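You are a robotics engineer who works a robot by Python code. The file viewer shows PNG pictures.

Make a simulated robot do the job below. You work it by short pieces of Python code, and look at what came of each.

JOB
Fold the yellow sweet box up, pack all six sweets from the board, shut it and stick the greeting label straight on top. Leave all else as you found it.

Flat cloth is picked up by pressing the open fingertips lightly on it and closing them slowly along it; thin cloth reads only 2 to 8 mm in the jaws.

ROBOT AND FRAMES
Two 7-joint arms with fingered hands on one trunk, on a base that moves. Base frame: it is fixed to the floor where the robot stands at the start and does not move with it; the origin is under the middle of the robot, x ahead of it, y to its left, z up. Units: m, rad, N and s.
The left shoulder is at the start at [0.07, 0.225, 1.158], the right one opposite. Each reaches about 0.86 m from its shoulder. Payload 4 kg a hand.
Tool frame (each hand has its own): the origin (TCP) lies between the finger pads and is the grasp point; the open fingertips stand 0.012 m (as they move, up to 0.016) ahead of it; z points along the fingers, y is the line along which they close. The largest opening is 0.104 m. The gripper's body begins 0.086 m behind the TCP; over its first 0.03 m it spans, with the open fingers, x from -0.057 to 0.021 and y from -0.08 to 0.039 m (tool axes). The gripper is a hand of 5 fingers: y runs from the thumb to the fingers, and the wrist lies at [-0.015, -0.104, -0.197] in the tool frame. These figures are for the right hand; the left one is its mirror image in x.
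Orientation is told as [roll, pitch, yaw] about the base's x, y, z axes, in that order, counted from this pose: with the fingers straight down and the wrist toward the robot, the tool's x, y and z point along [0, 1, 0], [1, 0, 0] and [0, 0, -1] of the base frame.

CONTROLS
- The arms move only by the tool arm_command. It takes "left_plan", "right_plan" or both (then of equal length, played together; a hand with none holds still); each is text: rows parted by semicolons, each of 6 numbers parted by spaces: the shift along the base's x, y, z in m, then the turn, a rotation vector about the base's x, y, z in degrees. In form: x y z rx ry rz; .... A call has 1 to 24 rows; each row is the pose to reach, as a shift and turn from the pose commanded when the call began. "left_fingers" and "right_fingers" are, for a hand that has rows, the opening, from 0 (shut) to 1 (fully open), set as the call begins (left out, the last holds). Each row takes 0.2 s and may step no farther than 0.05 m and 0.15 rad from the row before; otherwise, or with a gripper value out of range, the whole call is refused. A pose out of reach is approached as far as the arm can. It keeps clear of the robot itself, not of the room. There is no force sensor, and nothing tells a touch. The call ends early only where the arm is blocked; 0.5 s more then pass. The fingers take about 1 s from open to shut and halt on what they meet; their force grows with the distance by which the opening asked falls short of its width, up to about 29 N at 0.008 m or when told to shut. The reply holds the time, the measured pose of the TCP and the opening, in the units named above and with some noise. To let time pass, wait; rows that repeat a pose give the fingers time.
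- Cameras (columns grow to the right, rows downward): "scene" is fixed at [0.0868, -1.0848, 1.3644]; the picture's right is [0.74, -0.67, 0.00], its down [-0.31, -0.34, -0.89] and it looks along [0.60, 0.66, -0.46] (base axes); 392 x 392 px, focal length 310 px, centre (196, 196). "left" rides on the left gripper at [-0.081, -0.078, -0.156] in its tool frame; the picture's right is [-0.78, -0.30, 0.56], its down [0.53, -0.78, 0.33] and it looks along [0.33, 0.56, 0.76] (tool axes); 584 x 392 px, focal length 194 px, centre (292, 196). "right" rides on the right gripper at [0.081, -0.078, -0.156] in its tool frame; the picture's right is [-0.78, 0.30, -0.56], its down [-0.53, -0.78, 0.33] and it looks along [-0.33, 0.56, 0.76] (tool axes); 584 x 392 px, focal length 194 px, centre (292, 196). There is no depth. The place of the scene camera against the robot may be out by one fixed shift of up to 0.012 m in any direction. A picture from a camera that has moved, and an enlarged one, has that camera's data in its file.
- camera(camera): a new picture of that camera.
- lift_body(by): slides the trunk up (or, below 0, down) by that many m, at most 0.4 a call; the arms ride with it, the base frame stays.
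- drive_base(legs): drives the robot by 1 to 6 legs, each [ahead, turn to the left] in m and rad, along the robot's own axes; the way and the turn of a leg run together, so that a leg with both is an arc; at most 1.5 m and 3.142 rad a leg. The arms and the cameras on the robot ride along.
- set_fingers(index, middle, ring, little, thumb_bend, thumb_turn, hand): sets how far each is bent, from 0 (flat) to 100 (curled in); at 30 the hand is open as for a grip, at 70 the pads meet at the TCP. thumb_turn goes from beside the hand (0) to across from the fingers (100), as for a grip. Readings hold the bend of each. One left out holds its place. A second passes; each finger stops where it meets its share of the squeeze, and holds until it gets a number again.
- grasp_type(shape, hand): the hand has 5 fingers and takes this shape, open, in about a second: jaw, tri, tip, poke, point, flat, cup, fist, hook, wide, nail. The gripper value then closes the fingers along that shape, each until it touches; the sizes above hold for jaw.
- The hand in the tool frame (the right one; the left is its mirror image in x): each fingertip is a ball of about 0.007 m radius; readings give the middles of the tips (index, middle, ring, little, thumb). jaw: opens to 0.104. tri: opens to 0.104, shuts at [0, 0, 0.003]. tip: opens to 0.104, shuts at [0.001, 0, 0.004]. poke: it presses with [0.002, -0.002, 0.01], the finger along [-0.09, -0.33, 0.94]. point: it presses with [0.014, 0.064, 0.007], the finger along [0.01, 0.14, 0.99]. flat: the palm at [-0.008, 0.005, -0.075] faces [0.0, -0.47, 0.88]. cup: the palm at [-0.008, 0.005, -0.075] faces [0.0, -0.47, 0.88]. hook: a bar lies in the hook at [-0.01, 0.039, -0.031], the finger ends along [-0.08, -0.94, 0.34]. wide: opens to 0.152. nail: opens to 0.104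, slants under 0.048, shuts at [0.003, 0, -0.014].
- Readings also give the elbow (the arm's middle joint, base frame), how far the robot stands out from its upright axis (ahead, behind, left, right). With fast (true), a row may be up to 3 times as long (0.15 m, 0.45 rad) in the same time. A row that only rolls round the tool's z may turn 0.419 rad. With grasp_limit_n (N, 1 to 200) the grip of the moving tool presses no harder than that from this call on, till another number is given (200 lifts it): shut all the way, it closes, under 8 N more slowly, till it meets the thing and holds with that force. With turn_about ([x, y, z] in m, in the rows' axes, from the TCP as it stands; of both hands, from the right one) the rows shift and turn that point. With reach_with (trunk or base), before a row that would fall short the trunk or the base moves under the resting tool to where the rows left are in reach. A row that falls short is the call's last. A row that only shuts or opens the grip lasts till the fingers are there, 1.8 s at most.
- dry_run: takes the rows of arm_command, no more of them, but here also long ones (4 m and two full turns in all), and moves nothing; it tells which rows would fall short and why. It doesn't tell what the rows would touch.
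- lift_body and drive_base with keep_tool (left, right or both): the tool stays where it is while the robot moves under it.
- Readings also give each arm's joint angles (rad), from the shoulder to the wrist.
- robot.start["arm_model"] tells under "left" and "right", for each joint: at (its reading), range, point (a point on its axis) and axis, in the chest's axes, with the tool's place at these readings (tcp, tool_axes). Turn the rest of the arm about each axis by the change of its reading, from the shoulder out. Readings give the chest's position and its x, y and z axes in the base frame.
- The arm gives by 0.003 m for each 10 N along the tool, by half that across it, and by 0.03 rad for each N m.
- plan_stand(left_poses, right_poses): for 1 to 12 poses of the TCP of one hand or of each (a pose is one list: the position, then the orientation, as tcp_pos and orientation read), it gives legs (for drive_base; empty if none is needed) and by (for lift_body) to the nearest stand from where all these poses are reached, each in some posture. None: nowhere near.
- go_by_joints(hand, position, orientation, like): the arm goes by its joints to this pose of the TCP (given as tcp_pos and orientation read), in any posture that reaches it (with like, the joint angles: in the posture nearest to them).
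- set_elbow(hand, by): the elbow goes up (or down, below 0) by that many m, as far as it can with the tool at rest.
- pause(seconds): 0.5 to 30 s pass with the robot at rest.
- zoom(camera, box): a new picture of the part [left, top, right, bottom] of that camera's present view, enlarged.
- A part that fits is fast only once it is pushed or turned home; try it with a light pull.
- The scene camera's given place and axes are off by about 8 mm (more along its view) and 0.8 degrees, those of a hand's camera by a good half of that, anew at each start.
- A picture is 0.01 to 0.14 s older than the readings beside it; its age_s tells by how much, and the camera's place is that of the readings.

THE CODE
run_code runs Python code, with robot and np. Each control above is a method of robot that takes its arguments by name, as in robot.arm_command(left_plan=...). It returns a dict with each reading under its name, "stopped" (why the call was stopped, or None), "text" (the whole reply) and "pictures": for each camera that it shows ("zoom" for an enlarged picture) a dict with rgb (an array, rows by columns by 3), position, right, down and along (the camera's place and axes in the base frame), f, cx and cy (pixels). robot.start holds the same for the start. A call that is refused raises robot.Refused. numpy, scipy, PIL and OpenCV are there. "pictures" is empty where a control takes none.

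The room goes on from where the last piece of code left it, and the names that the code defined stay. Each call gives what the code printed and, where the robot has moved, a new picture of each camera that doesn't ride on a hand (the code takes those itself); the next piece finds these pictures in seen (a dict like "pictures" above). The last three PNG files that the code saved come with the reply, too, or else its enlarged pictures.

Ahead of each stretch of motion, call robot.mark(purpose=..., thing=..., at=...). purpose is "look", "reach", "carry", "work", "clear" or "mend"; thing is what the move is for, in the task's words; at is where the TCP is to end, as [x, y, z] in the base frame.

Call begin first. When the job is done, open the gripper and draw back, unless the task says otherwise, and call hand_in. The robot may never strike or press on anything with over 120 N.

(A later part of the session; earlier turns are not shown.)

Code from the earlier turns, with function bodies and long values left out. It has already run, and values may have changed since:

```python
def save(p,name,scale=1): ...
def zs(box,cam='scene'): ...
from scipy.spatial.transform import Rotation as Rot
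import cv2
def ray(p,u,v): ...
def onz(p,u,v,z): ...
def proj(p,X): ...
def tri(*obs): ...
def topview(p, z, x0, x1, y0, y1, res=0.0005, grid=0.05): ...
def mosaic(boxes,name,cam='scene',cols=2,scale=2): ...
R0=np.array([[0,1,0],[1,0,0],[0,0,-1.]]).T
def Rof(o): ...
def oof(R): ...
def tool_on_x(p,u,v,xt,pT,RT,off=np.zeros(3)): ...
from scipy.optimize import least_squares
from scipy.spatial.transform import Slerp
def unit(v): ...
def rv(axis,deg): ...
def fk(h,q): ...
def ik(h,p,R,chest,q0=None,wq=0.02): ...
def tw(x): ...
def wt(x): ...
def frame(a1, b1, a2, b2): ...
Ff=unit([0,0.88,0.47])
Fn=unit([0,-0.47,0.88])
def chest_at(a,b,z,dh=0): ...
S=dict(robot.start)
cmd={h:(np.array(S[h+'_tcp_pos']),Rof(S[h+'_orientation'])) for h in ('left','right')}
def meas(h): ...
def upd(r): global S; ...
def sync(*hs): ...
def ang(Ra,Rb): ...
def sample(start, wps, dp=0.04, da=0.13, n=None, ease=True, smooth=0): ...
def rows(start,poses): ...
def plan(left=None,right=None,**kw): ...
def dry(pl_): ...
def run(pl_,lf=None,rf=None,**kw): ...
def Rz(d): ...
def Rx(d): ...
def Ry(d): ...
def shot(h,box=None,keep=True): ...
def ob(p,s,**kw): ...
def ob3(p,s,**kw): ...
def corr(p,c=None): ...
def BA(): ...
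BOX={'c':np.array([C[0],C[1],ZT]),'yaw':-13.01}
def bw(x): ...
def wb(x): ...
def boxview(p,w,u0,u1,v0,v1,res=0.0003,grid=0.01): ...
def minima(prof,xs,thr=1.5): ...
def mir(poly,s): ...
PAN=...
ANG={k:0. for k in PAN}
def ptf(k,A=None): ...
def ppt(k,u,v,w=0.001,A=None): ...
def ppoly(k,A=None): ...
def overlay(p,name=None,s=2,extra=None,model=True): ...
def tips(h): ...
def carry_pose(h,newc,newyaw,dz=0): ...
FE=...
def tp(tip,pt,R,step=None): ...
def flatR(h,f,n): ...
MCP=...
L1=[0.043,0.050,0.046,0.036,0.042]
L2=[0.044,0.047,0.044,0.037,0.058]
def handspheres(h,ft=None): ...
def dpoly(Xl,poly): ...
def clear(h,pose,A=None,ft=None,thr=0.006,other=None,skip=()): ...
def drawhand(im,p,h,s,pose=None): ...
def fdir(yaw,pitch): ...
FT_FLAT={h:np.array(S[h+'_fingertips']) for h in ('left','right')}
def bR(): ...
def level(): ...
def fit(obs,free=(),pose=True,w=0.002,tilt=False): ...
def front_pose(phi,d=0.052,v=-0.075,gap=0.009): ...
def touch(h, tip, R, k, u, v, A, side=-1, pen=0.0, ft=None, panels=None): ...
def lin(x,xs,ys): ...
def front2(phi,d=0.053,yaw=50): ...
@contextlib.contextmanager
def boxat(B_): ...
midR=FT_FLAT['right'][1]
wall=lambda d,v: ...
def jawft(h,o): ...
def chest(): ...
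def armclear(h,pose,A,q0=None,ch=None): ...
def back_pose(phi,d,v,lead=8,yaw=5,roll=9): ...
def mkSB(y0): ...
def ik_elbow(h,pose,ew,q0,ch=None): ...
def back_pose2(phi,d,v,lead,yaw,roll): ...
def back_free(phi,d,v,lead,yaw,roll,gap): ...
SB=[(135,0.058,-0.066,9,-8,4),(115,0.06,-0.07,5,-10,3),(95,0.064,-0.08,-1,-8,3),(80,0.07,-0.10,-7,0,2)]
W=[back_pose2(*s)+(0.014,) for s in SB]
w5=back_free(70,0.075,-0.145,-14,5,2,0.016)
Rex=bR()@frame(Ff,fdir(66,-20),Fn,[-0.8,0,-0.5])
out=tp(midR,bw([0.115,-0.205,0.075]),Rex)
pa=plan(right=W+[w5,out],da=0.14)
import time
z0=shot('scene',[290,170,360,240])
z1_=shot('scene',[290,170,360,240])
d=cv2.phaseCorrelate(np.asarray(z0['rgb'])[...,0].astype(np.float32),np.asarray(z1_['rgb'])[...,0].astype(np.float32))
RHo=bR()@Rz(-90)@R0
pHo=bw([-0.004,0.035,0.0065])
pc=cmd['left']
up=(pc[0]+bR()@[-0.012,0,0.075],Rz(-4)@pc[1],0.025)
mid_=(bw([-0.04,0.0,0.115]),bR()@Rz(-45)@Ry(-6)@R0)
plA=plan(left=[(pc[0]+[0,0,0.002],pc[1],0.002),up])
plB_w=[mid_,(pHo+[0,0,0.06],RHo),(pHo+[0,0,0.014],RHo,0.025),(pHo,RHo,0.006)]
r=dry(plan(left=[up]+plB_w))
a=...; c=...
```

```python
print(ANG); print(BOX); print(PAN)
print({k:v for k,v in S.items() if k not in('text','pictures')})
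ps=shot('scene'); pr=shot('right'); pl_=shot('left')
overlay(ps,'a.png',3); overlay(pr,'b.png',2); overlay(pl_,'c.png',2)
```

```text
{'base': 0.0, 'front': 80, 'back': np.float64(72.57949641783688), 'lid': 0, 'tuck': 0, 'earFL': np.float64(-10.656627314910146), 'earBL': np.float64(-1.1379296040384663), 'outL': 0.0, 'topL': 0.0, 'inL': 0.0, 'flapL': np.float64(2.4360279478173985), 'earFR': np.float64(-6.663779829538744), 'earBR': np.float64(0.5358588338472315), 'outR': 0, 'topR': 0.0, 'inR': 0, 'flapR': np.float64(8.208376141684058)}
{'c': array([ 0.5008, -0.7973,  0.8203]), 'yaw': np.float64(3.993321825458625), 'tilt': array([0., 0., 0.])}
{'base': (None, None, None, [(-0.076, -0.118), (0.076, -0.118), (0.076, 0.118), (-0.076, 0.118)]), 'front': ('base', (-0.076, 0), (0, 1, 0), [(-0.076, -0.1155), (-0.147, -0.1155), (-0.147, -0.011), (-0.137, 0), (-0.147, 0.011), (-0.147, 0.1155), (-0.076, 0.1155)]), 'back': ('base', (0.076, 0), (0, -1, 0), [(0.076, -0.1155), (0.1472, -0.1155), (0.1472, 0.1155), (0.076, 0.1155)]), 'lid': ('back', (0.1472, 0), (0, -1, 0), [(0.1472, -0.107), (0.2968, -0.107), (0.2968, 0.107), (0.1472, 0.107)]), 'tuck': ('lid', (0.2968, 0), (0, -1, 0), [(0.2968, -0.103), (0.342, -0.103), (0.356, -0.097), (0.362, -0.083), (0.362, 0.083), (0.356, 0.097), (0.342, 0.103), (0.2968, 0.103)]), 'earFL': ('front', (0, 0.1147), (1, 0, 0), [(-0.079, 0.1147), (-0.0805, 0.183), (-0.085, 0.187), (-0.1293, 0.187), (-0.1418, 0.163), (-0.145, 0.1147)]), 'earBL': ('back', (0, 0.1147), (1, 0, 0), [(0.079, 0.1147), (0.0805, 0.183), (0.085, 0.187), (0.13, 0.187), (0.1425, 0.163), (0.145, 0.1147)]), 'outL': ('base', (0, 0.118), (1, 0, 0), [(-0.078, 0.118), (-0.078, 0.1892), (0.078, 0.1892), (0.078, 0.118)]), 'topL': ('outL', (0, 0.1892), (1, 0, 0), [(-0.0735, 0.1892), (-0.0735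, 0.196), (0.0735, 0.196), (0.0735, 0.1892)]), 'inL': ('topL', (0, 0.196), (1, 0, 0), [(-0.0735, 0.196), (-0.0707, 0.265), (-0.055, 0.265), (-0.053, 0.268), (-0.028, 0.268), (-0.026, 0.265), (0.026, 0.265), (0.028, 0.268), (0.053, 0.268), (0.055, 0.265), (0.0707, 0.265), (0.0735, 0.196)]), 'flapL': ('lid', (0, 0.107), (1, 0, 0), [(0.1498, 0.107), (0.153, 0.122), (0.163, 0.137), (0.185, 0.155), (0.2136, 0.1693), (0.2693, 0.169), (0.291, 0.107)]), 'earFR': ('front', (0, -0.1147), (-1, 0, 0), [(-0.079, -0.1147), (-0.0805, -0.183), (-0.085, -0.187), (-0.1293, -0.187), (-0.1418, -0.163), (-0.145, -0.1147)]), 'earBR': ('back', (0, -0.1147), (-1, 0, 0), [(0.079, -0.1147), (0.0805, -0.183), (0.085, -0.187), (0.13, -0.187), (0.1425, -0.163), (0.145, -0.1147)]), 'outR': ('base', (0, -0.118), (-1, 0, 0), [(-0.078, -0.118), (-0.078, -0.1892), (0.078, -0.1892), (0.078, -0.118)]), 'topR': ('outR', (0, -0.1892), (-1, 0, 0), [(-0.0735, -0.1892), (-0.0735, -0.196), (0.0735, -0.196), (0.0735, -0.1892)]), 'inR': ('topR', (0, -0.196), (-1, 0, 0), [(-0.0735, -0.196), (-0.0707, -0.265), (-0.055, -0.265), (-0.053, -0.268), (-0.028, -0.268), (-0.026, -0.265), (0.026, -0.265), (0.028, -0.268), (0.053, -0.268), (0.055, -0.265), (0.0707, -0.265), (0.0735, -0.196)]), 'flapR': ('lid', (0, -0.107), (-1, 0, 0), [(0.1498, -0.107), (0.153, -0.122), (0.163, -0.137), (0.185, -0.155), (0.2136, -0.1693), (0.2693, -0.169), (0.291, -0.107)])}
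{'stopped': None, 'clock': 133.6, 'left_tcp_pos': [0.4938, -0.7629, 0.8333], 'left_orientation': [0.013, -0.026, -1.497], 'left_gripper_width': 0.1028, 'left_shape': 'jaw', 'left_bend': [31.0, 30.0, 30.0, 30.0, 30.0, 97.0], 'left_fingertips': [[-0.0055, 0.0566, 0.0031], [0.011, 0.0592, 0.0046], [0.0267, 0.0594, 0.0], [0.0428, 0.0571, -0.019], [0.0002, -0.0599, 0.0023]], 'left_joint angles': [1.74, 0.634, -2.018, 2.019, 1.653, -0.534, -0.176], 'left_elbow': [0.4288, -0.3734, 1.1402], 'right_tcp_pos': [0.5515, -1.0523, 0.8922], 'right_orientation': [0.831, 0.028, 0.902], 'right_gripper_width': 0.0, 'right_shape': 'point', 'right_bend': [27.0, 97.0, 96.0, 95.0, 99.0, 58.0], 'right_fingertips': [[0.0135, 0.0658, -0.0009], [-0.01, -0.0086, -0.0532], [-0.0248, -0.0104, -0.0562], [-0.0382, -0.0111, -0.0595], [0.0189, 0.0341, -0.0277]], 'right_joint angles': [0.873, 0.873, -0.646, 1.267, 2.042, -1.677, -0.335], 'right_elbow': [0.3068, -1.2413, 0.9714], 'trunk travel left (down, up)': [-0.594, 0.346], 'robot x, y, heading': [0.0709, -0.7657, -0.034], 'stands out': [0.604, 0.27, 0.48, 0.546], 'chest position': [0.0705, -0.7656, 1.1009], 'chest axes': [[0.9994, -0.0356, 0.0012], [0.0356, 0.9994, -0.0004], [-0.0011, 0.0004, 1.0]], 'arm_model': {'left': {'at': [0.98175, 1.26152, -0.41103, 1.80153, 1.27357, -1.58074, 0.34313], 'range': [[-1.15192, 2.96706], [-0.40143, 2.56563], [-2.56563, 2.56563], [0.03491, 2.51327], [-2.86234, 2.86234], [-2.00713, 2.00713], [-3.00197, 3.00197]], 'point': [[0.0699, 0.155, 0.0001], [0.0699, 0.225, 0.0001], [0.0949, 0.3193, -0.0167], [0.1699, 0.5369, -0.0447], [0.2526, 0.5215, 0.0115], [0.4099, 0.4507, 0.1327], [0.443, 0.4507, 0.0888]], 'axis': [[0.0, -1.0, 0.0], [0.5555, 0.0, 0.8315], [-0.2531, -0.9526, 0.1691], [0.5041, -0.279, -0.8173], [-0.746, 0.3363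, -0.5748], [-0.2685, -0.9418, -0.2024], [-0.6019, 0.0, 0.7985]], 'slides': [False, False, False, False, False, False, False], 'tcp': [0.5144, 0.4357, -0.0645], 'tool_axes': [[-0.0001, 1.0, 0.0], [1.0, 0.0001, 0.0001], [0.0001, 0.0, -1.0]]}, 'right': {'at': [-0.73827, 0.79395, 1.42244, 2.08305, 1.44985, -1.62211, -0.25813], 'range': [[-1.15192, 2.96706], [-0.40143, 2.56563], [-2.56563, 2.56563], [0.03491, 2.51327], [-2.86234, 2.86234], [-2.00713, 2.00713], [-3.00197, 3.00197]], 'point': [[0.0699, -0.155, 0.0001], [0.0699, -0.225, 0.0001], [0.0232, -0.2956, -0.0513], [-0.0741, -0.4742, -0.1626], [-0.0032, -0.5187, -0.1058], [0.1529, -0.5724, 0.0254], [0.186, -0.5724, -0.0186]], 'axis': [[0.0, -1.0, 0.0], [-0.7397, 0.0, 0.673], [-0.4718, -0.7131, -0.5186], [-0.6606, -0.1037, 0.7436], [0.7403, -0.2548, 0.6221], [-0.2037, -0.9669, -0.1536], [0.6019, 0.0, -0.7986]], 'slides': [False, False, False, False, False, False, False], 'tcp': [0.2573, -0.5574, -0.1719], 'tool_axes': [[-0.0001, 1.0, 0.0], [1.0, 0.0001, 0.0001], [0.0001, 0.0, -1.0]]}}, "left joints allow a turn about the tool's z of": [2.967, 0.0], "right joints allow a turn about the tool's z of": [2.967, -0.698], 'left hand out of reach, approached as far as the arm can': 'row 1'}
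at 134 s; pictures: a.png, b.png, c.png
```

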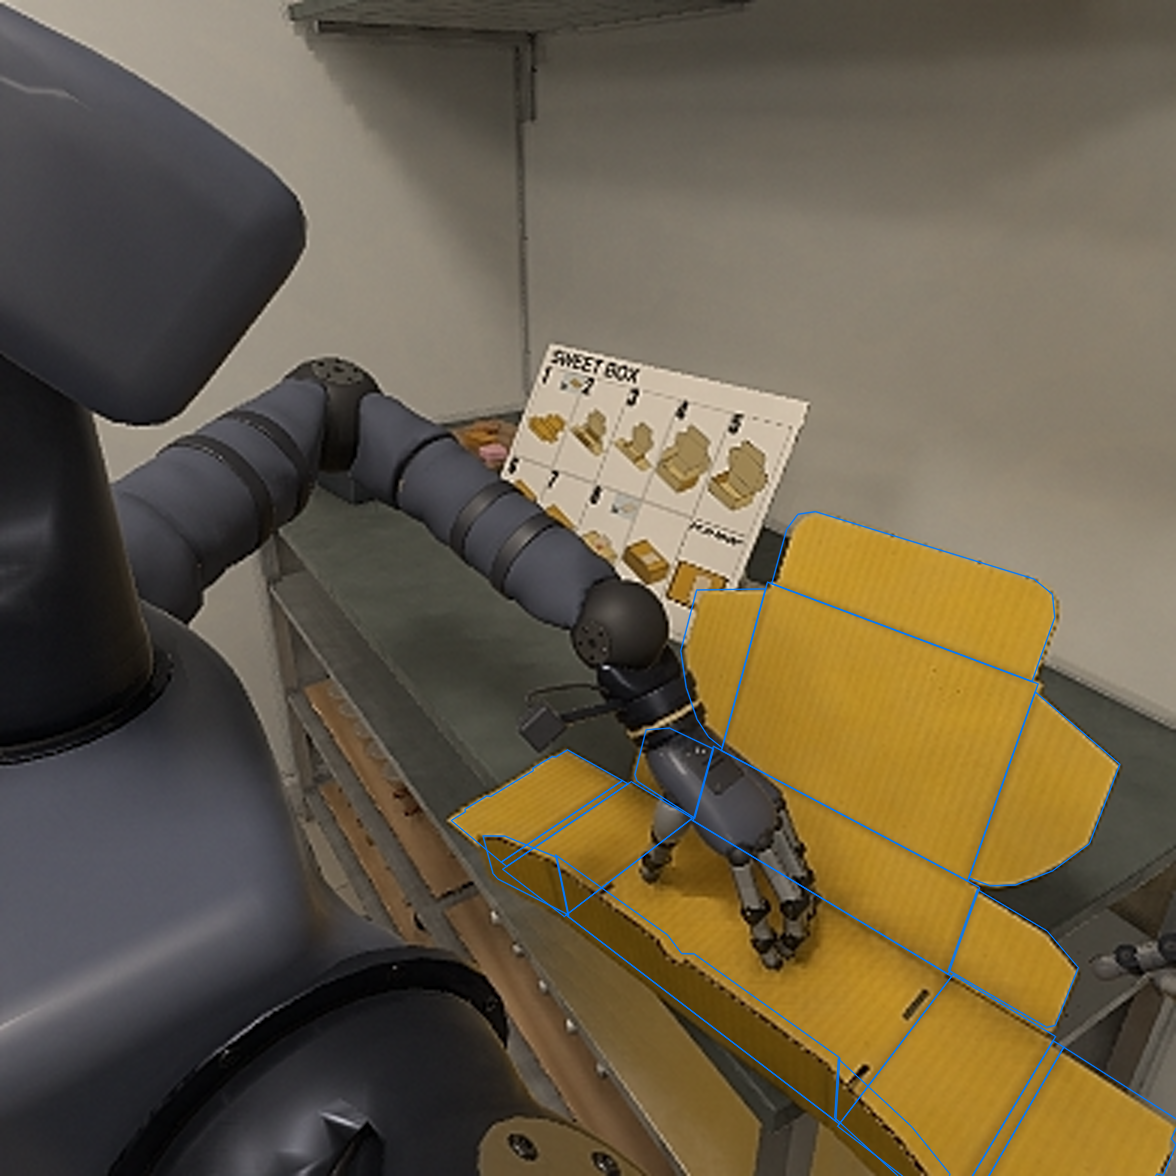

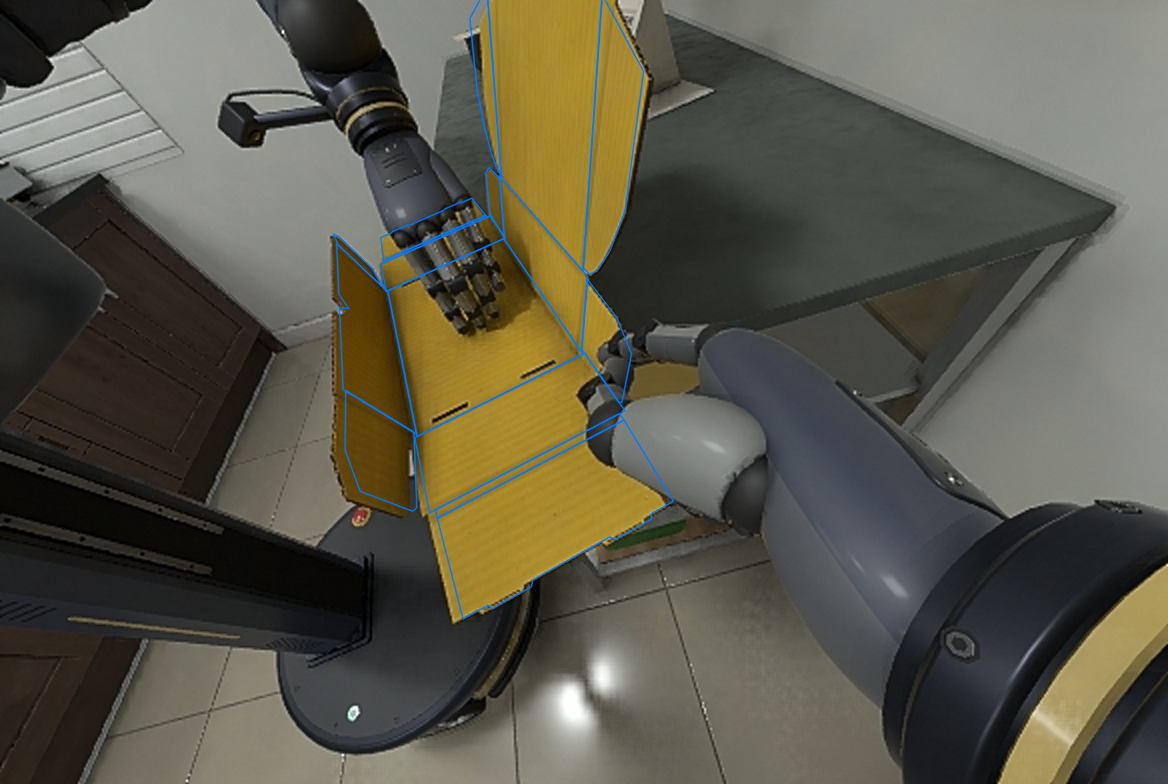

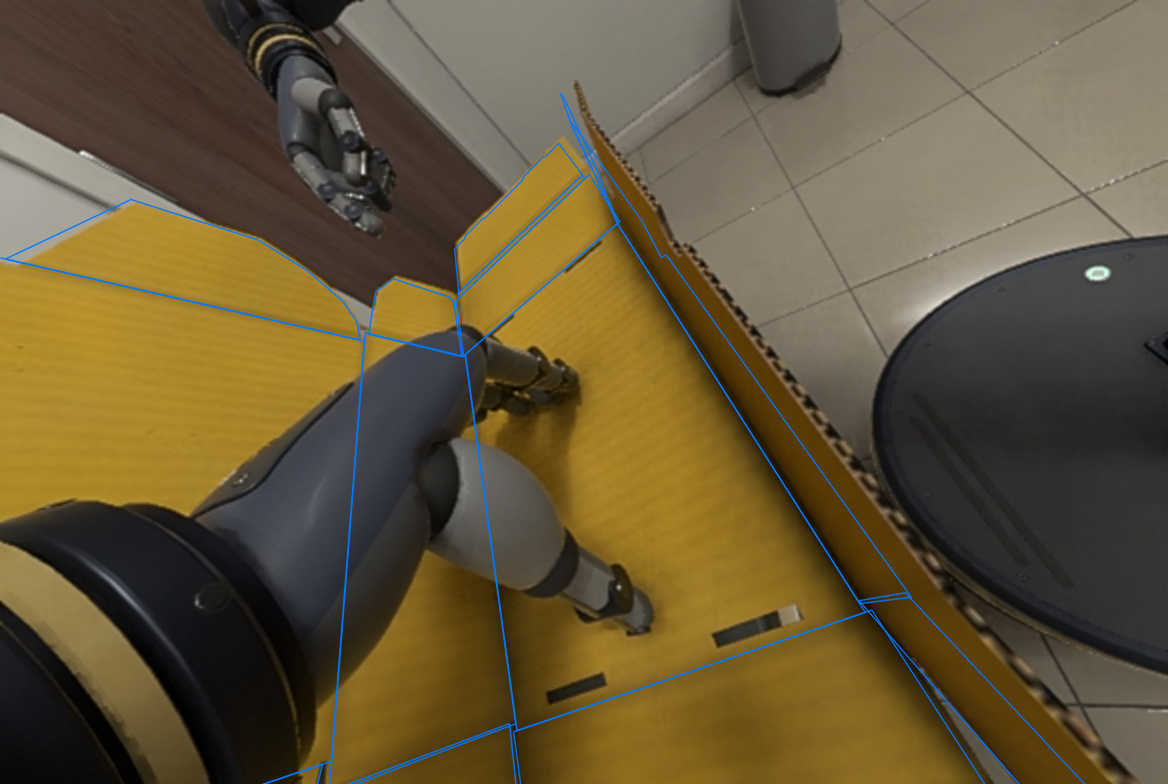

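```python
fit([(ps,3,{'flapR':(1117,767),'tuckR':(1057,597),'cutLidR':(972,883),'cutBR':(950,975),'slotRb':(916,1004),'inLf':(449,821),'inLb':(566,750),'earBRc':(1046,935),'earBR':(1077,968)}),
     (pr,2,{'slotRf':(450,413),'slotRb':(538,369),'inRf':(455,622),'inRb':(672,502),'notch':(343,307),'flapR':(651,80),'cutLidR':(587,273),'earFL':(333,238)}),
     (pl_,2,{'slotLb':(576,688),'slotLf':(757,626),'flapR':(131,200),'notch':(676,252),'earFR':(577,84)})],free=['front','back','earFR','earBR','flapR','earFL'],tilt=False)
FT_PT=np.array(S['right_fingertips']); FT_IX=FT_PT.copy(); FT_IX[0]=[0.011,0.093,-0.02]
print(FT_FLAT,Ff,Fn,MCP,L1,L2)
def mind(h,pose,A,ft,skip=(),names=None):
    N,X,r=handspheres(h,ft); W=pose[0]+X@pose[1].T; Xb=wb(W); best=(1,'')
    for k in PAN:
        R,t=ptf(k,A); d=dpoly((Xb-t)@R,PAN[k][3])-r
        if k in skip: d=np.where(np.isin(N,names or list(N)),1,d)
        i=d.argmin()
        if d[i]<best[0]: best=(round(float(d[i]),4),N[i]+'-'+k)
    return best
def Rpt(yaw,pitch,roll,f=Ff,n=Fn):
    d=fdir(yaw,-pitch); R=frame(f,d,n,[0,0,-1]); return bR()@rv(d,roll)@R
for nm,ft,f,n in [('ix',FT_IX,Ff,Fn),('pt',FT_PT,unit([0.01,0.14,0.99]),np.array([0,-1,0.14]))]:
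  for ear,sg in [('earBR',1),('earFR',-1)]:
    for yaw,pitch,roll in [(90,50,0),(70,50,0),(50,50,0),(70,35,0),(70,65,0),(70,50,25),(70,50,-25)]:
        out=[]
        for th in [0,45,90,125,155]:
            A={**ANG,ear:th}
            if sg<0: A['earBR']=88
            R=Rpt(yaw,pitch,roll,f,n); P=touch('right',ft[0],R,ear,sg*0.104,-0.168,A,-1,0,ft)
            Rp,t=ptf(ear,A); gap=-((wb(P[0]+R@ft[0])-t)@Rp)[2]-0.0075
            m=mind('right',P,A,ft,skip=[ear],names=['ind']); out.append('%.0f/%.0f %s'%(gap*1000,m[0]*1000,m[1]))
        print(nm,ear,(yaw,pitch,roll),out)
```

```text
box in table [0.0703 0.1043 0.    ] yaw rel 13.72 tilt [0. 0. 0.] {'front': 78.5, 'back': 69.2, 'earFR': -11.9, 'earBR': 0.7, 'flapR': 12.8, 'earFL': -13.5} res mm [('flapR', 2.2), ('tuckR', 1.0), ('cutLidR', 0.9), ('cutBR', 1.0), ('slotRb', 1.1), ('inLf', 0.7), ('inLb', 0.3), ('earBRc', 1.3), ('earBR', 1.6), ('slotRf', 0.6), ('slotRb', 0.4), ('inRf', 0.3), ('inRb', 3.3), ('notch', 3.0), ('flapR', 3.6), ('cutLidR', 2.7), ('earFL', 1.9), ('slotLb', 0.6), ('slotLf', 0.6), ('flapR', 1.6), ('notch', 2.1), ('earFR', 2.7)]
{'left': array([[-0.0116,  0.092 , -0.019 ],
       [ 0.0106,  0.1058, -0.0192],
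       [ 0.0319,  0.0964, -0.0206],
       [ 0.0552,  0.0742, -0.0336],
       [-0.0408,  0.057 , -0.0474]]), 'right': array([[ 0.0109,  0.0932, -0.0205],
       [-0.011 ,  0.106 , -0.0204],
       [-0.0329,  0.0984, -0.0238],
       [-0.0548,  0.0725, -0.0336],
       [ 0.0398,  0.0573, -0.0477]])} [0.     0.8821 0.4711] [ 0.     -0.4711  0.8821] [[ 0.008  0.024 -0.076]
 [-0.01   0.029 -0.078]
 [-0.027  0.027 -0.078]
 [-0.042  0.02  -0.076]
 [ 0.002 -0.028 -0.09 ]] [0.043, 0.05, 0.046, 0.036, 0.042] [0.044, 0.047, 0.044, 0.037, 0.058]
ix earBR (90, 50, 0) ['10/4 ind1-earBR', '0/11 ind1-earBR', '-0/9 palm-flapR', '0/1 lit1-flapR', '-0/-10 lit1-flapR']
ix earBR (70, 50, 0) ['17/2 ind1-earBR', '-0/7 ind1-earBR', '0/22 ind1-earBR', '0/23 lit1-flapR', '-0/5 lit1-flapR']
ix earBR (50, 50, 0) ['26/-0 ind1-earBR', '4/6 ind1-earBR', '-0/19 ind1-earBR', '-0/29 ind1-earBR', '0/22 ind-back']
ix earBR (70, 35, 0) ['15/3 ind1-earBR', '-0/14 ind1-earBR', '0/30 ind1-earBR', '0/30 lit1-flapR', '-0/8 palm-flapR']
ix earBR (70, 65, 0) ['15/2 ind1-earBR', '4/6 ind1-earBR', '-0/14 ind1-earBR', '0/20 ind1-earBR', '-0/6 lit1-flapR']
ix earBR (70, 50, 25) ['14/3 ind1-earBR', '-0/10 ind1-earBR', '0/24 ind1-earBR', '0/27 palm-flapR', '-0/5 palm-flapR']
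ix earBR (70, 50, -25) ['21/0 ind1-earBR', '2/7 ind1-earBR', '0/21 ind1-earBR', '0/18 lit1-flapR', '-0/4 lit1-flapR']
ix earFR (90, 50, 0) ['7/5 ind1-earFR', '0/13 ind1-earFR', '0/22 ind1-earFR', '0/23 ind1-earFR', '0/17 ind1-earFR']
ix earFR (70, 50, 0) ['2/8 ind1-earFR', '0/16 ind1-earFR', '-0/21 ind1-earFR', '-0/18 ind1-earFR', '-0/2 thumb-earFR']
ix earFR (50, 50, 0) ['0/10 ind1-earFR', '-0/17 ind1-earFR', '0/17 ind1-earFR', '0/10 thumb-earFR', '15/0 thumb-earFR']
ix earFR (70, 35, 0) ['0/9 ind1-earFR', '0/24 ind1-earFR', '-0/30 ind1-earFR', '-0/22 ind1-earFR', '0/0 thumb-front']
ix earFR (70, 65, 0) ['5/5 ind1-earFR', '-0/8 ind1-earFR', '0/13 ind1-earFR', '0/13 ind1-earFR', '0/5 thumb-earFR']
ix earFR (70, 50, 25) ['4/7 ind1-earFR', '0/16 ind1-earFR', '-0/23 ind1-earFR', '0/18 thumb-earFR', '5/-0 thumb-earFR']
ix earFR (70, 50, -25) ['0/8 ind1-earFR', '0/17 ind1-earFR', '-0/20 ind1-earFR', '-0/15 ind1-earFR', '0/6 ind1-earFR']
pt earBR (90, 50, 0) ['4/8 ind1-earBR', '0/21 ind1-earBR', '-0/34 ind1-earBR', '0/17 lit1-flapR', '8/-1 ring1-back']
pt earBR (70, 50, 0) ['12/6 ind1-earBR', '0/17 ind1-earBR', '-0/33 ind1-earBR', '0/35 ind-base', '0/11 ring1-back']
pt earBR (50, 50, 0) ['24/0 thumb-earBR', '1/14 ind1-earBR', '-0/29 ind1-earBR', '0/35 ind-base', '-0/22 ind-back']
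pt earBR (70, 35, 0) ['9/-7 thumb1-inR', '0/10 thumb1-inR', '-0/18 thumb1-inR', '0/8 cuff-inR', '-0/1 cuff-inR']
pt earBR (70, 65, 0) ['16/0 ind1-earBR', '0/10 ind1-earBR', '-0/25 ind1-earBR', '0/29 lit1-flapR', '-0/6 lit1-flapR']
pt earBR (70, 50, 25) ['15/3 thumb-earBR', '-0/16 ind1-earBR', '-0/31 thumb-earBR', '0/31 ring1-outR', '-0/22 ind-back']
pt earBR (70, 50, -25) ['10/6 ind1-earBR', '-0/17 ind1-earBR', '-0/33 ind1-earBR', '0/14 lit1-flapR', '3/-4 lit1-flapR']
pt earFR (90, 50, 0) ['5/8 ind1-earFR', '0/21 ind1-earFR', '0/30 ind-outR', '0/16 ring1-earBR', '0/8 lit1-earBR']
pt earFR (70, 50, 0) ['0/10 ind1-earFR', '-0/25 ind-outR', '0/30 ind-outR', '0/20 thumb-earFR', '1/-0 thumb-earFR']
pt earFR (50, 50, 0) ['0/16 ind1-earFR', '-0/25 ind-outR', '0/27 ind1-earFR', '0/6 thumb-earFR', '19/-0 thumb-front']
pt earFR (70, 35, 0) ['0/4 lit-inR', '0/7 mid-inR', '0/11 thumb1-inR', '-0/2 cuff-inR', '3/0 thumb-earFR']
pt earFR (70, 65, 0) ['1/6 ind1-earFR', '0/19 ind1-earFR', '0/25 ind1-earFR', '0/19 thumb-earFR', '0/1 thumb-earFR']
pt earFR (70, 50, 25) ['0/12 ind1-earFR', '-0/22 ring1-inR', '0/26 ring1-outR', '0/9 thumb-earFR', '15/-0 thumb-front']
pt earFR (70, 50, -25) ['1/8 ind1-earFR', '0/23 ind1-earFR', '0/30 ind-outR', '-0/20 ring1-earBR', '0/11 thumb-earFR']
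at 134 s; pictures: none, as the robot has not moved
```

```python
ANG.update(front=76,back=71,earFR=-9,earFL=-11)
PF=unit([0.01,0.14,0.99]); PN=np.array([0,-1,0.14])
def ear_pose(h,ear,th,yaw,pitch,roll,A0=None,al=0.030,rad=0.054,ft=None,pen=0):
    ft=FT_PT if ft is None else ft
    A={**(A0 or ANG),ear:th}; su=1 if ear[3]=='B' else -1; sv=1 if ear[4]=='L' else -1
    R=Rpt(yaw,pitch,roll,PF*([-1,1,1] if h=='left' else 1),PN)
    return touch(h,ft[0],R,ear,su*(0.076+al),sv*(0.1147+rad),A,-1,pen,ft),A
print('tip now',wb(tips('right')[0]))
WB=[]
for th in [-12,10,35,60,85,110,135,158]:
    P,A=ear_pose('right','earBR',th,lin(th,[0,60,158],[95,80,58]),50,lin(th,[0,158],[0,15]))
    WB.append(P); print(th,np.round(wb(P[0]+P[1]@FT_PT[0]),3),clear('right',P,A,FT_PT,other=meas('left'),thr=0.012),armclear('right',P,A))
pl=plan(right=WB); 
for P in pl['right'][:12]: print(np.round(wb(P[0]+P[1]@FT_PT[0]),3),clear('right',P,None,FT_PT))
dry(pl)
```

```text
tip now [ 0.0753 -0.2027  0.0806]
-12 [ 0.111 -0.164  0.021] ind-earBR 0 (array([ 0.96,  0.52, -0.62,  0.71,  1.97, -1.77, -1.71]), np.float64(0.0), array([ 0.01, -0.27,  0.13]), (np.float64(0.105), 'inR'))
10 [ 0.085 -0.169  0.03 ] ind-earBR 0 (array([ 0.81,  0.63, -0.53,  1.  ,  2.01, -1.68, -1.56]), np.float64(0.0), array([-0.02, -0.31,  0.11]), (np.float64(0.117), 'inR'))
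35 [ 0.063 -0.164  0.037] ind-earBR 0 (array([ 0.6 ,  0.75, -0.42,  1.31,  2.04, -1.5 , -1.38]), np.float64(0.0), array([-0.07, -0.35,  0.09]), (np.float64(0.13), 'inR'))
60 [ 0.046 -0.149  0.043] ind-earBR -0 (array([ 0.41,  0.82, -0.31,  1.57,  2.01, -1.32, -1.21]), np.float64(0.0), array([-0.12, -0.37,  0.08]), (np.float64(0.13), 'inR'))
85 [ 0.036 -0.128  0.047] ind-earBR -0 (array([ 0.25,  0.84, -0.23,  1.78,  1.93, -1.14, -1.04]), np.float64(0.0), array([-0.15, -0.38,  0.07]), (np.float64(0.118), 'inR'))
110 [ 0.035 -0.104  0.047] ind-earBR 0 (array([ 0.15,  0.85, -0.22,  1.94,  1.8 , -0.97, -0.86]), np.float64(0.0), array([-0.17, -0.39,  0.07]), (np.float64(0.101), 'inR'))
135 [ 0.044 -0.083  0.044] ind-earBR -0 (array([ 0.12,  0.87, -0.29,  2.04,  1.62, -0.78, -0.63]), np.float64(0.0), array([-0.18, -0.39,  0.07]), (np.float64(0.085), 'inR'))
158 [ 0.059 -0.068  0.039] ind-earBR -0 (array([ 0.1 ,  0.78, -0.29,  2.1 ,  1.35, -0.75, -0.39]), np.float64(0.0), array([-0.18, -0.37,  0.04]), (np.float64(0.071), 'earFR'))
[ 0.079 -0.199  0.079] 
[ 0.084 -0.193  0.074] 
[ 0.089 -0.188  0.069] 
[ 0.093 -0.183  0.064] ind-earBR -0
[ 0.097 -0.178  0.057] ind-earBR -6
[ 0.1   -0.174  0.05 ] ind-earBR -1
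[ 0.103 -0.171  0.043] ind-earBR 4
[ 0.106 -0.168  0.034] 
[ 0.109 -0.165  0.025] 
[ 0.09  -0.168  0.028] ind-earBR -6
[ 0.069 -0.165  0.035] 
[ 0.052 -0.154  0.041] 
dry(17 rows): every row is in reach
right fingertips at the last pose, as now bent (base frame): [[0.56, -0.862, 0.857], [0.521, -0.946, 0.861], [0.53, -0.959, 0.859], [0.539, -0.97, 0.861], [0.531, -0.891, 0.865]]
at 134 s; pictures: scene
```

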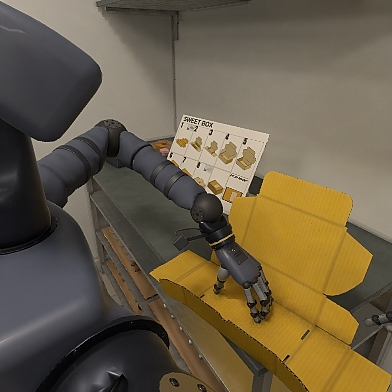

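```python
Rm=Slerp([0,1],Rot.from_matrix([cmd['right'][1],WB[0][1]]))(0.6).as_matrix()
via=tp(FT_PT[0],bw([0.112,-0.205,0.048]),Rm)
pl=plan(right=[via]+[w+(0.022,) for w in WB],da=0.14)
bad=[(i,clear('right',P,None,FT_PT,thr=0.004)) for i,P in enumerate(pl['right'][:11])]; print(len(pl['right']),bad)
robot.mark(purpose='work',thing='back right ear of the sweet box',at=WB[-1][0].tolist())
run(pl)
ANG['earBR']=156
ps=shot('scene',[200,200,392,392]); pr=shot('right'); pl_=shot('left')
overlay(ps,'a.png',2.5); overlay(pr,'b.png',2); overlay(pl_,'c.png',2)
```

```text
18 [(0, ''), (1, ''), (2, ''), (3, ''), (4, ''), (5, ''), (6, ''), (7, ''), (8, ''), (9, 'ind-earBR -8'), (10, '')]
right T [0.1219 0.0016 0.0016] err mm [-0.5  1.4 -0.6] deg 0.28 w 0.0 q [ 0.22  0.96 -0.51  2.1   1.4  -0.55 -0.32]
at 140 s; pictures: scene, a.png, b.png, c.png
```

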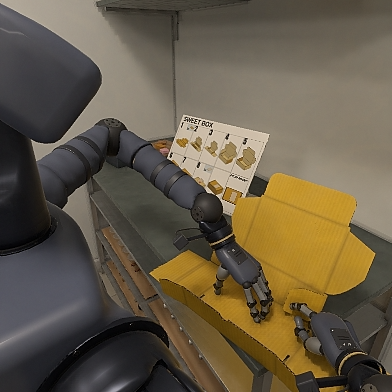

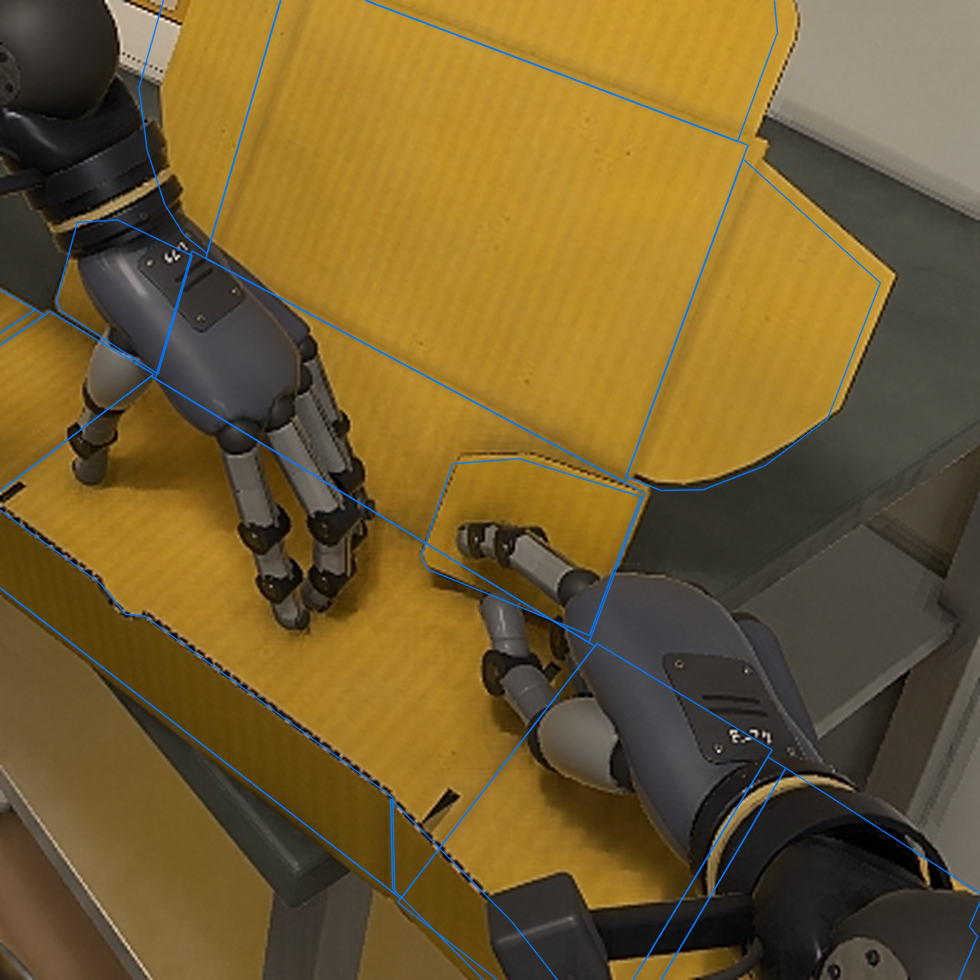

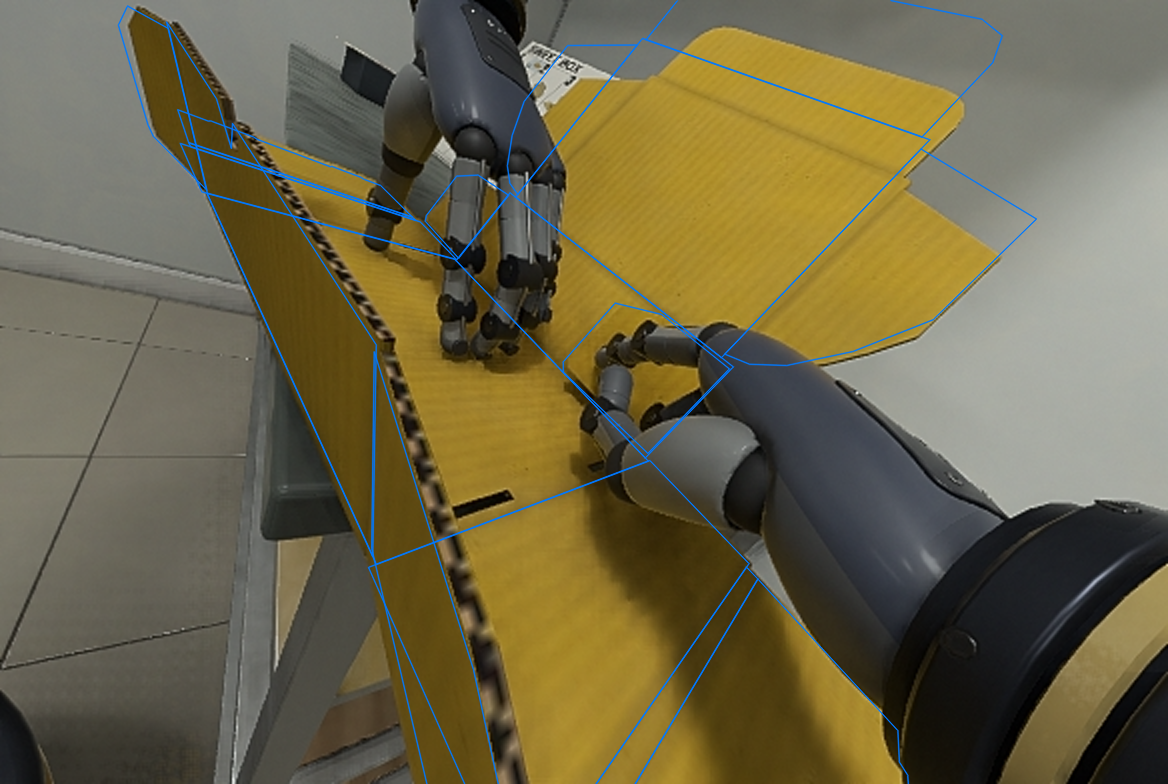

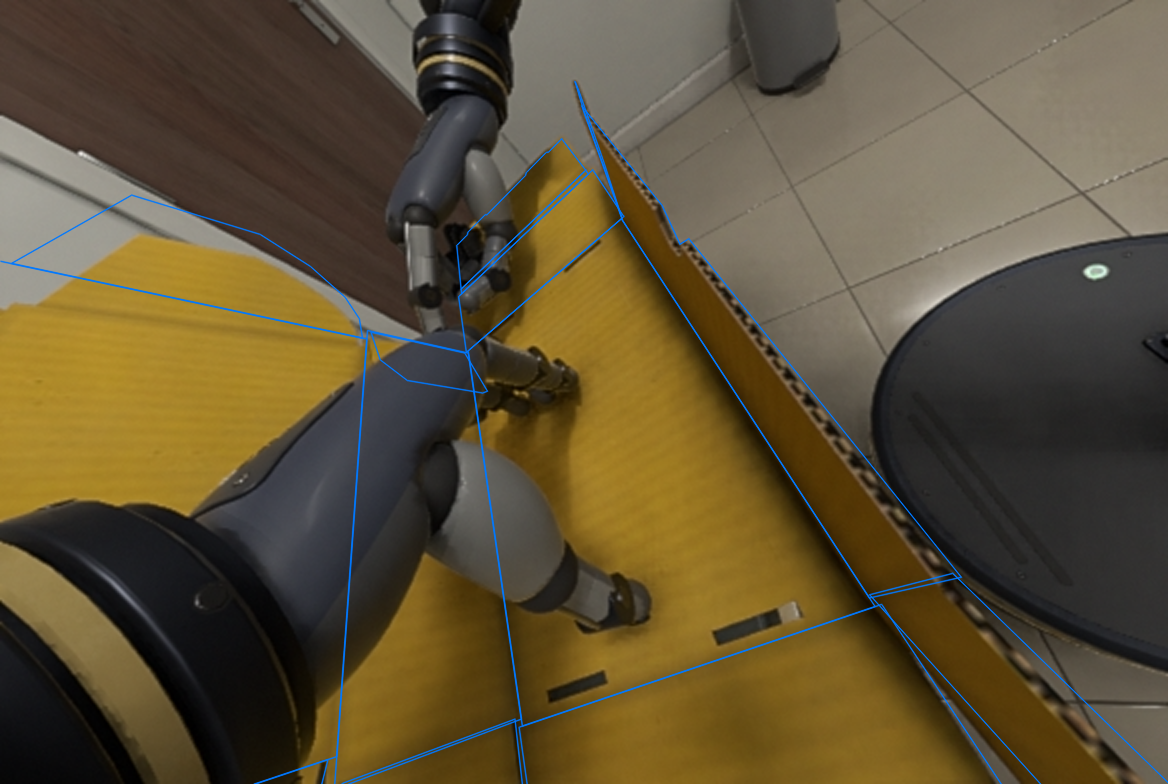

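```python
def fita(obs,free):
    a0=np.array([ANG[k] for k in free],float); cs=[corr(p) for p,s,d in obs]
    def f(x):
        for k,v in zip(free,x): ANG[k]=v
        res=[]
        for (p,s,d),c in zip(obs,cs):
            for k,uv in d.items():
                X=bw(ppt(*FE[k])); dist=(X-c['position'])@c['along']
                res+=list((proj(c,X)-np.array(uv)/s)*dist/c['f']*1000)
        return np.r_[res,(x-a0)*0.003]
    s=least_squares(f,a0,loss='soft_l1',f_scale=2); f(s.x)
    n=sum(len(o[2]) for o in obs); e=np.linalg.norm(s.fun[:2*n].reshape(-1,2),axis=1)
    print({k:round(float(ANG[k]),1) for k in free},list(zip([k for o in obs for k in o[2]],np.round(e,1).tolist())))
fita([(ps,2.5,{'flapR':(895,274),'cutLidR':(636,476),'backR':(649,489),'earBR':(453,459),'earBRc':(521,453),'earBRi':(421,553)}),(pr,2,{'flapR':(1000,252),'lidRf':(907,183)}),(pl_,2,{'flapR':(138,237)})],['back','lid','flapR','earBR'])
print(wb(tips('right')[0]))
```

```text
{'back': 67.8, 'lid': -7.1, 'flapR': 11.0, 'earBR': 155.7} [('flapR', 1.6), ('cutLidR', 1.9), ('backR', 0.9), ('earBR', 1.4), ('earBRc', 1.0), ('earBRi', 0.6), ('flapR', 1.0), ('lidRf', 0.2), ('flapR', 0.7)]
[ 0.058  -0.0663  0.0363]
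at 140 s; pictures: none, as the robot has not moved
```

```python
A1={**ANG,'back':74,'lid':-6,'earBR':88}
WF=[]
for th in [-20,5,30,55,80,105,130,156]:
    P,A=ear_pose('right','earFR',th,lin(th,[0,80,156],[66,74,90]),lin(th,[0,156],[50,52]),lin(th,[0,156],[0,-8]),A0=A1)
    WF.append(P); print(th,np.round(wb(P[0]+P[1]@FT_PT[0]),3),clear('right',P,A,FT_PT,other=meas('left'),thr=0.012),armclear('right',P,A))
Rb=cmd['right'][1]; Rf=WF[0][1]; sl=Slerp([0,1],Rot.from_matrix([Rb,Rf]))
back=[tp(FT_PT[0],bw(x),sl(t).as_matrix(),st) for x,t,st in [([0.040,-0.085,0.044],0.1,0.025),([0.028,-0.115,0.05],0.25,0.025),([0.015,-0.15,0.055],0.4,0.035),([-0.05,-0.2,0.06],0.7,0.04),([-0.112,-0.21,0.045],0.9,0.04)]]
pl=plan(right=back+[w+(0.022,) for w in WF],da=0.14)
for i,P in enumerate(pl['right']): print(i,np.round(wb(P[0]+P[1]@FT_PT[0]),3),clear('right',P,A1,FT_PT,thr=0.008))
r=dry(pl)
```

```text
-20 [-0.113 -0.161  0.023] ind-earFR 0 (array([ 1.63,  1.69, -2.29,  2.13,  2.84, -0.64, -1.99]), np.float64(0.0), array([-0.23, -0.48,  0.27]), (np.float64(0.166), 'inR'))
5 [-0.087 -0.169  0.029] ind-earFR -0 (array([-0.39,  0.8 ,  0.33,  2.06,  1.97, -1.22, -1.23]), np.float64(0.0), array([-0.29, -0.4 ,  0.06]), (np.float64(0.16), 'inR'))
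30 [-0.064 -0.166  0.035] ind-earFR 0 (array([-0.24,  0.88,  0.19,  1.99,  2.01, -1.21, -1.25]), np.float64(0.0), array([-0.25, -0.41,  0.07]), (np.float64(0.151), 'inR'))
55 [-0.045 -0.153  0.04 ] ind-earFR 0 (array([-0.07,  0.93,  0.02,  1.93,  2.03, -1.19, -1.26]), np.float64(0.0), array([-0.21, -0.41,  0.08]), (np.float64(0.14), 'inR'))
80 [-0.033 -0.132  0.043] ind-earFR -0 (array([ 0.08,  0.94, -0.13,  1.9 ,  2.03, -1.19, -1.26]), np.float64(0.0), array([-0.18, -0.41,  0.08]), (np.float64(0.128), 'inR'))
105 [-0.031 -0.109  0.043] ind-earFR -0 (array([ 0.23,  0.9 , -0.27,  1.86,  2.02, -1.25, -1.28]), np.float64(0.0), array([-0.15, -0.39,  0.08]), (np.float64(0.115), 'inR'))
130 [-0.038 -0.087  0.041] ind-earFR 0 (array([ 0.33,  0.85, -0.36,  1.83,  2.  , -1.31, -1.3 ]), np.float64(0.0), array([-0.13, -0.38,  0.07]), (np.float64(0.101), 'inR'))
156 [-0.054 -0.069  0.037] ind-earFR -0, lit1-earBR 3 (array([ 0.38,  0.81, -0.43,  1.83,  1.99, -1.37, -1.33]), np.float64(0.0), array([-0.12, -0.37,  0.07]), (np.float64(0.089), 'inR'))
0 [ 0.05  -0.076  0.041] ind1-earBR -7
1 [ 0.036 -0.095  0.046] ind-earBR -7
2 [ 0.027 -0.117  0.05 ] ind-earBR -8
3 [ 0.016 -0.148  0.055] 
4 [-0.015 -0.173  0.057] 
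5 [-0.047 -0.198  0.06 ] 
6 [-0.087 -0.206  0.051] 
7 [-0.112 -0.203  0.042] 
8 [-0.112 -0.183  0.033] 
9 [-0.113 -0.163  0.024] 
10 [-0.095 -0.167  0.027] ind-earFR -5
11 [-0.077 -0.168  0.032] ind-earFR 6
12 [-0.06  -0.163  0.036] 
13 [-0.045 -0.152  0.04 ] 
14 [-0.035 -0.135  0.042] 
15 [-0.031 -0.116  0.043] 
16 [-0.035 -0.096  0.042] 
17 [-0.046 -0.077  0.039] 
18 [-0.054 -0.069  0.037] lit1-earBR 3
dry(19 rows): every row is in reach
right fingertips at the last pose, as now bent (base frame): [[0.448, -0.872, 0.854], [0.484, -0.956, 0.871], [0.5, -0.958, 0.877], [0.512, -0.959, 0.881], [0.45, -0.915, 0.861]]
at 143 s; pictures: scene
```

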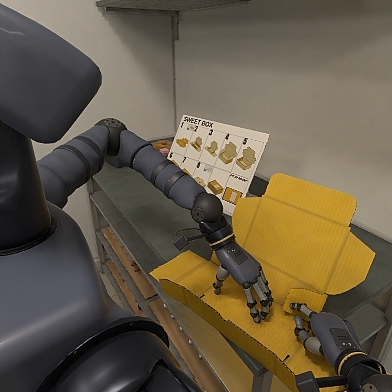

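```python
WF[-1],_=ear_pose('right','earFR',157,85,52,-8,A0=A1)
pl=plan(right=back+[w+(0.022,) for w in WF],da=0.14)
robot.mark(purpose='work',thing='front right ear of the sweet box',at=WF[-1][0].tolist())
run(pl)
ANG.update(A1); ANG['earFR']=155
ps=shot('scene',[200,200,392,392]); pr=shot('right'); pl_=shot('left')
overlay(ps,'a.png',2.5); overlay(pr,'b.png',2); overlay(pl_,'c.png',2)
```

```text
right T [ 0.0627 -0.0252  0.0045] err mm [-0.5  0.5 -0.6] deg 0.17 w 0.0 q [ 0.32  0.88 -0.42  1.9   2.01 -1.24 -1.31]
at 151 s; pictures: scene, a.png, b.png, c.png
```

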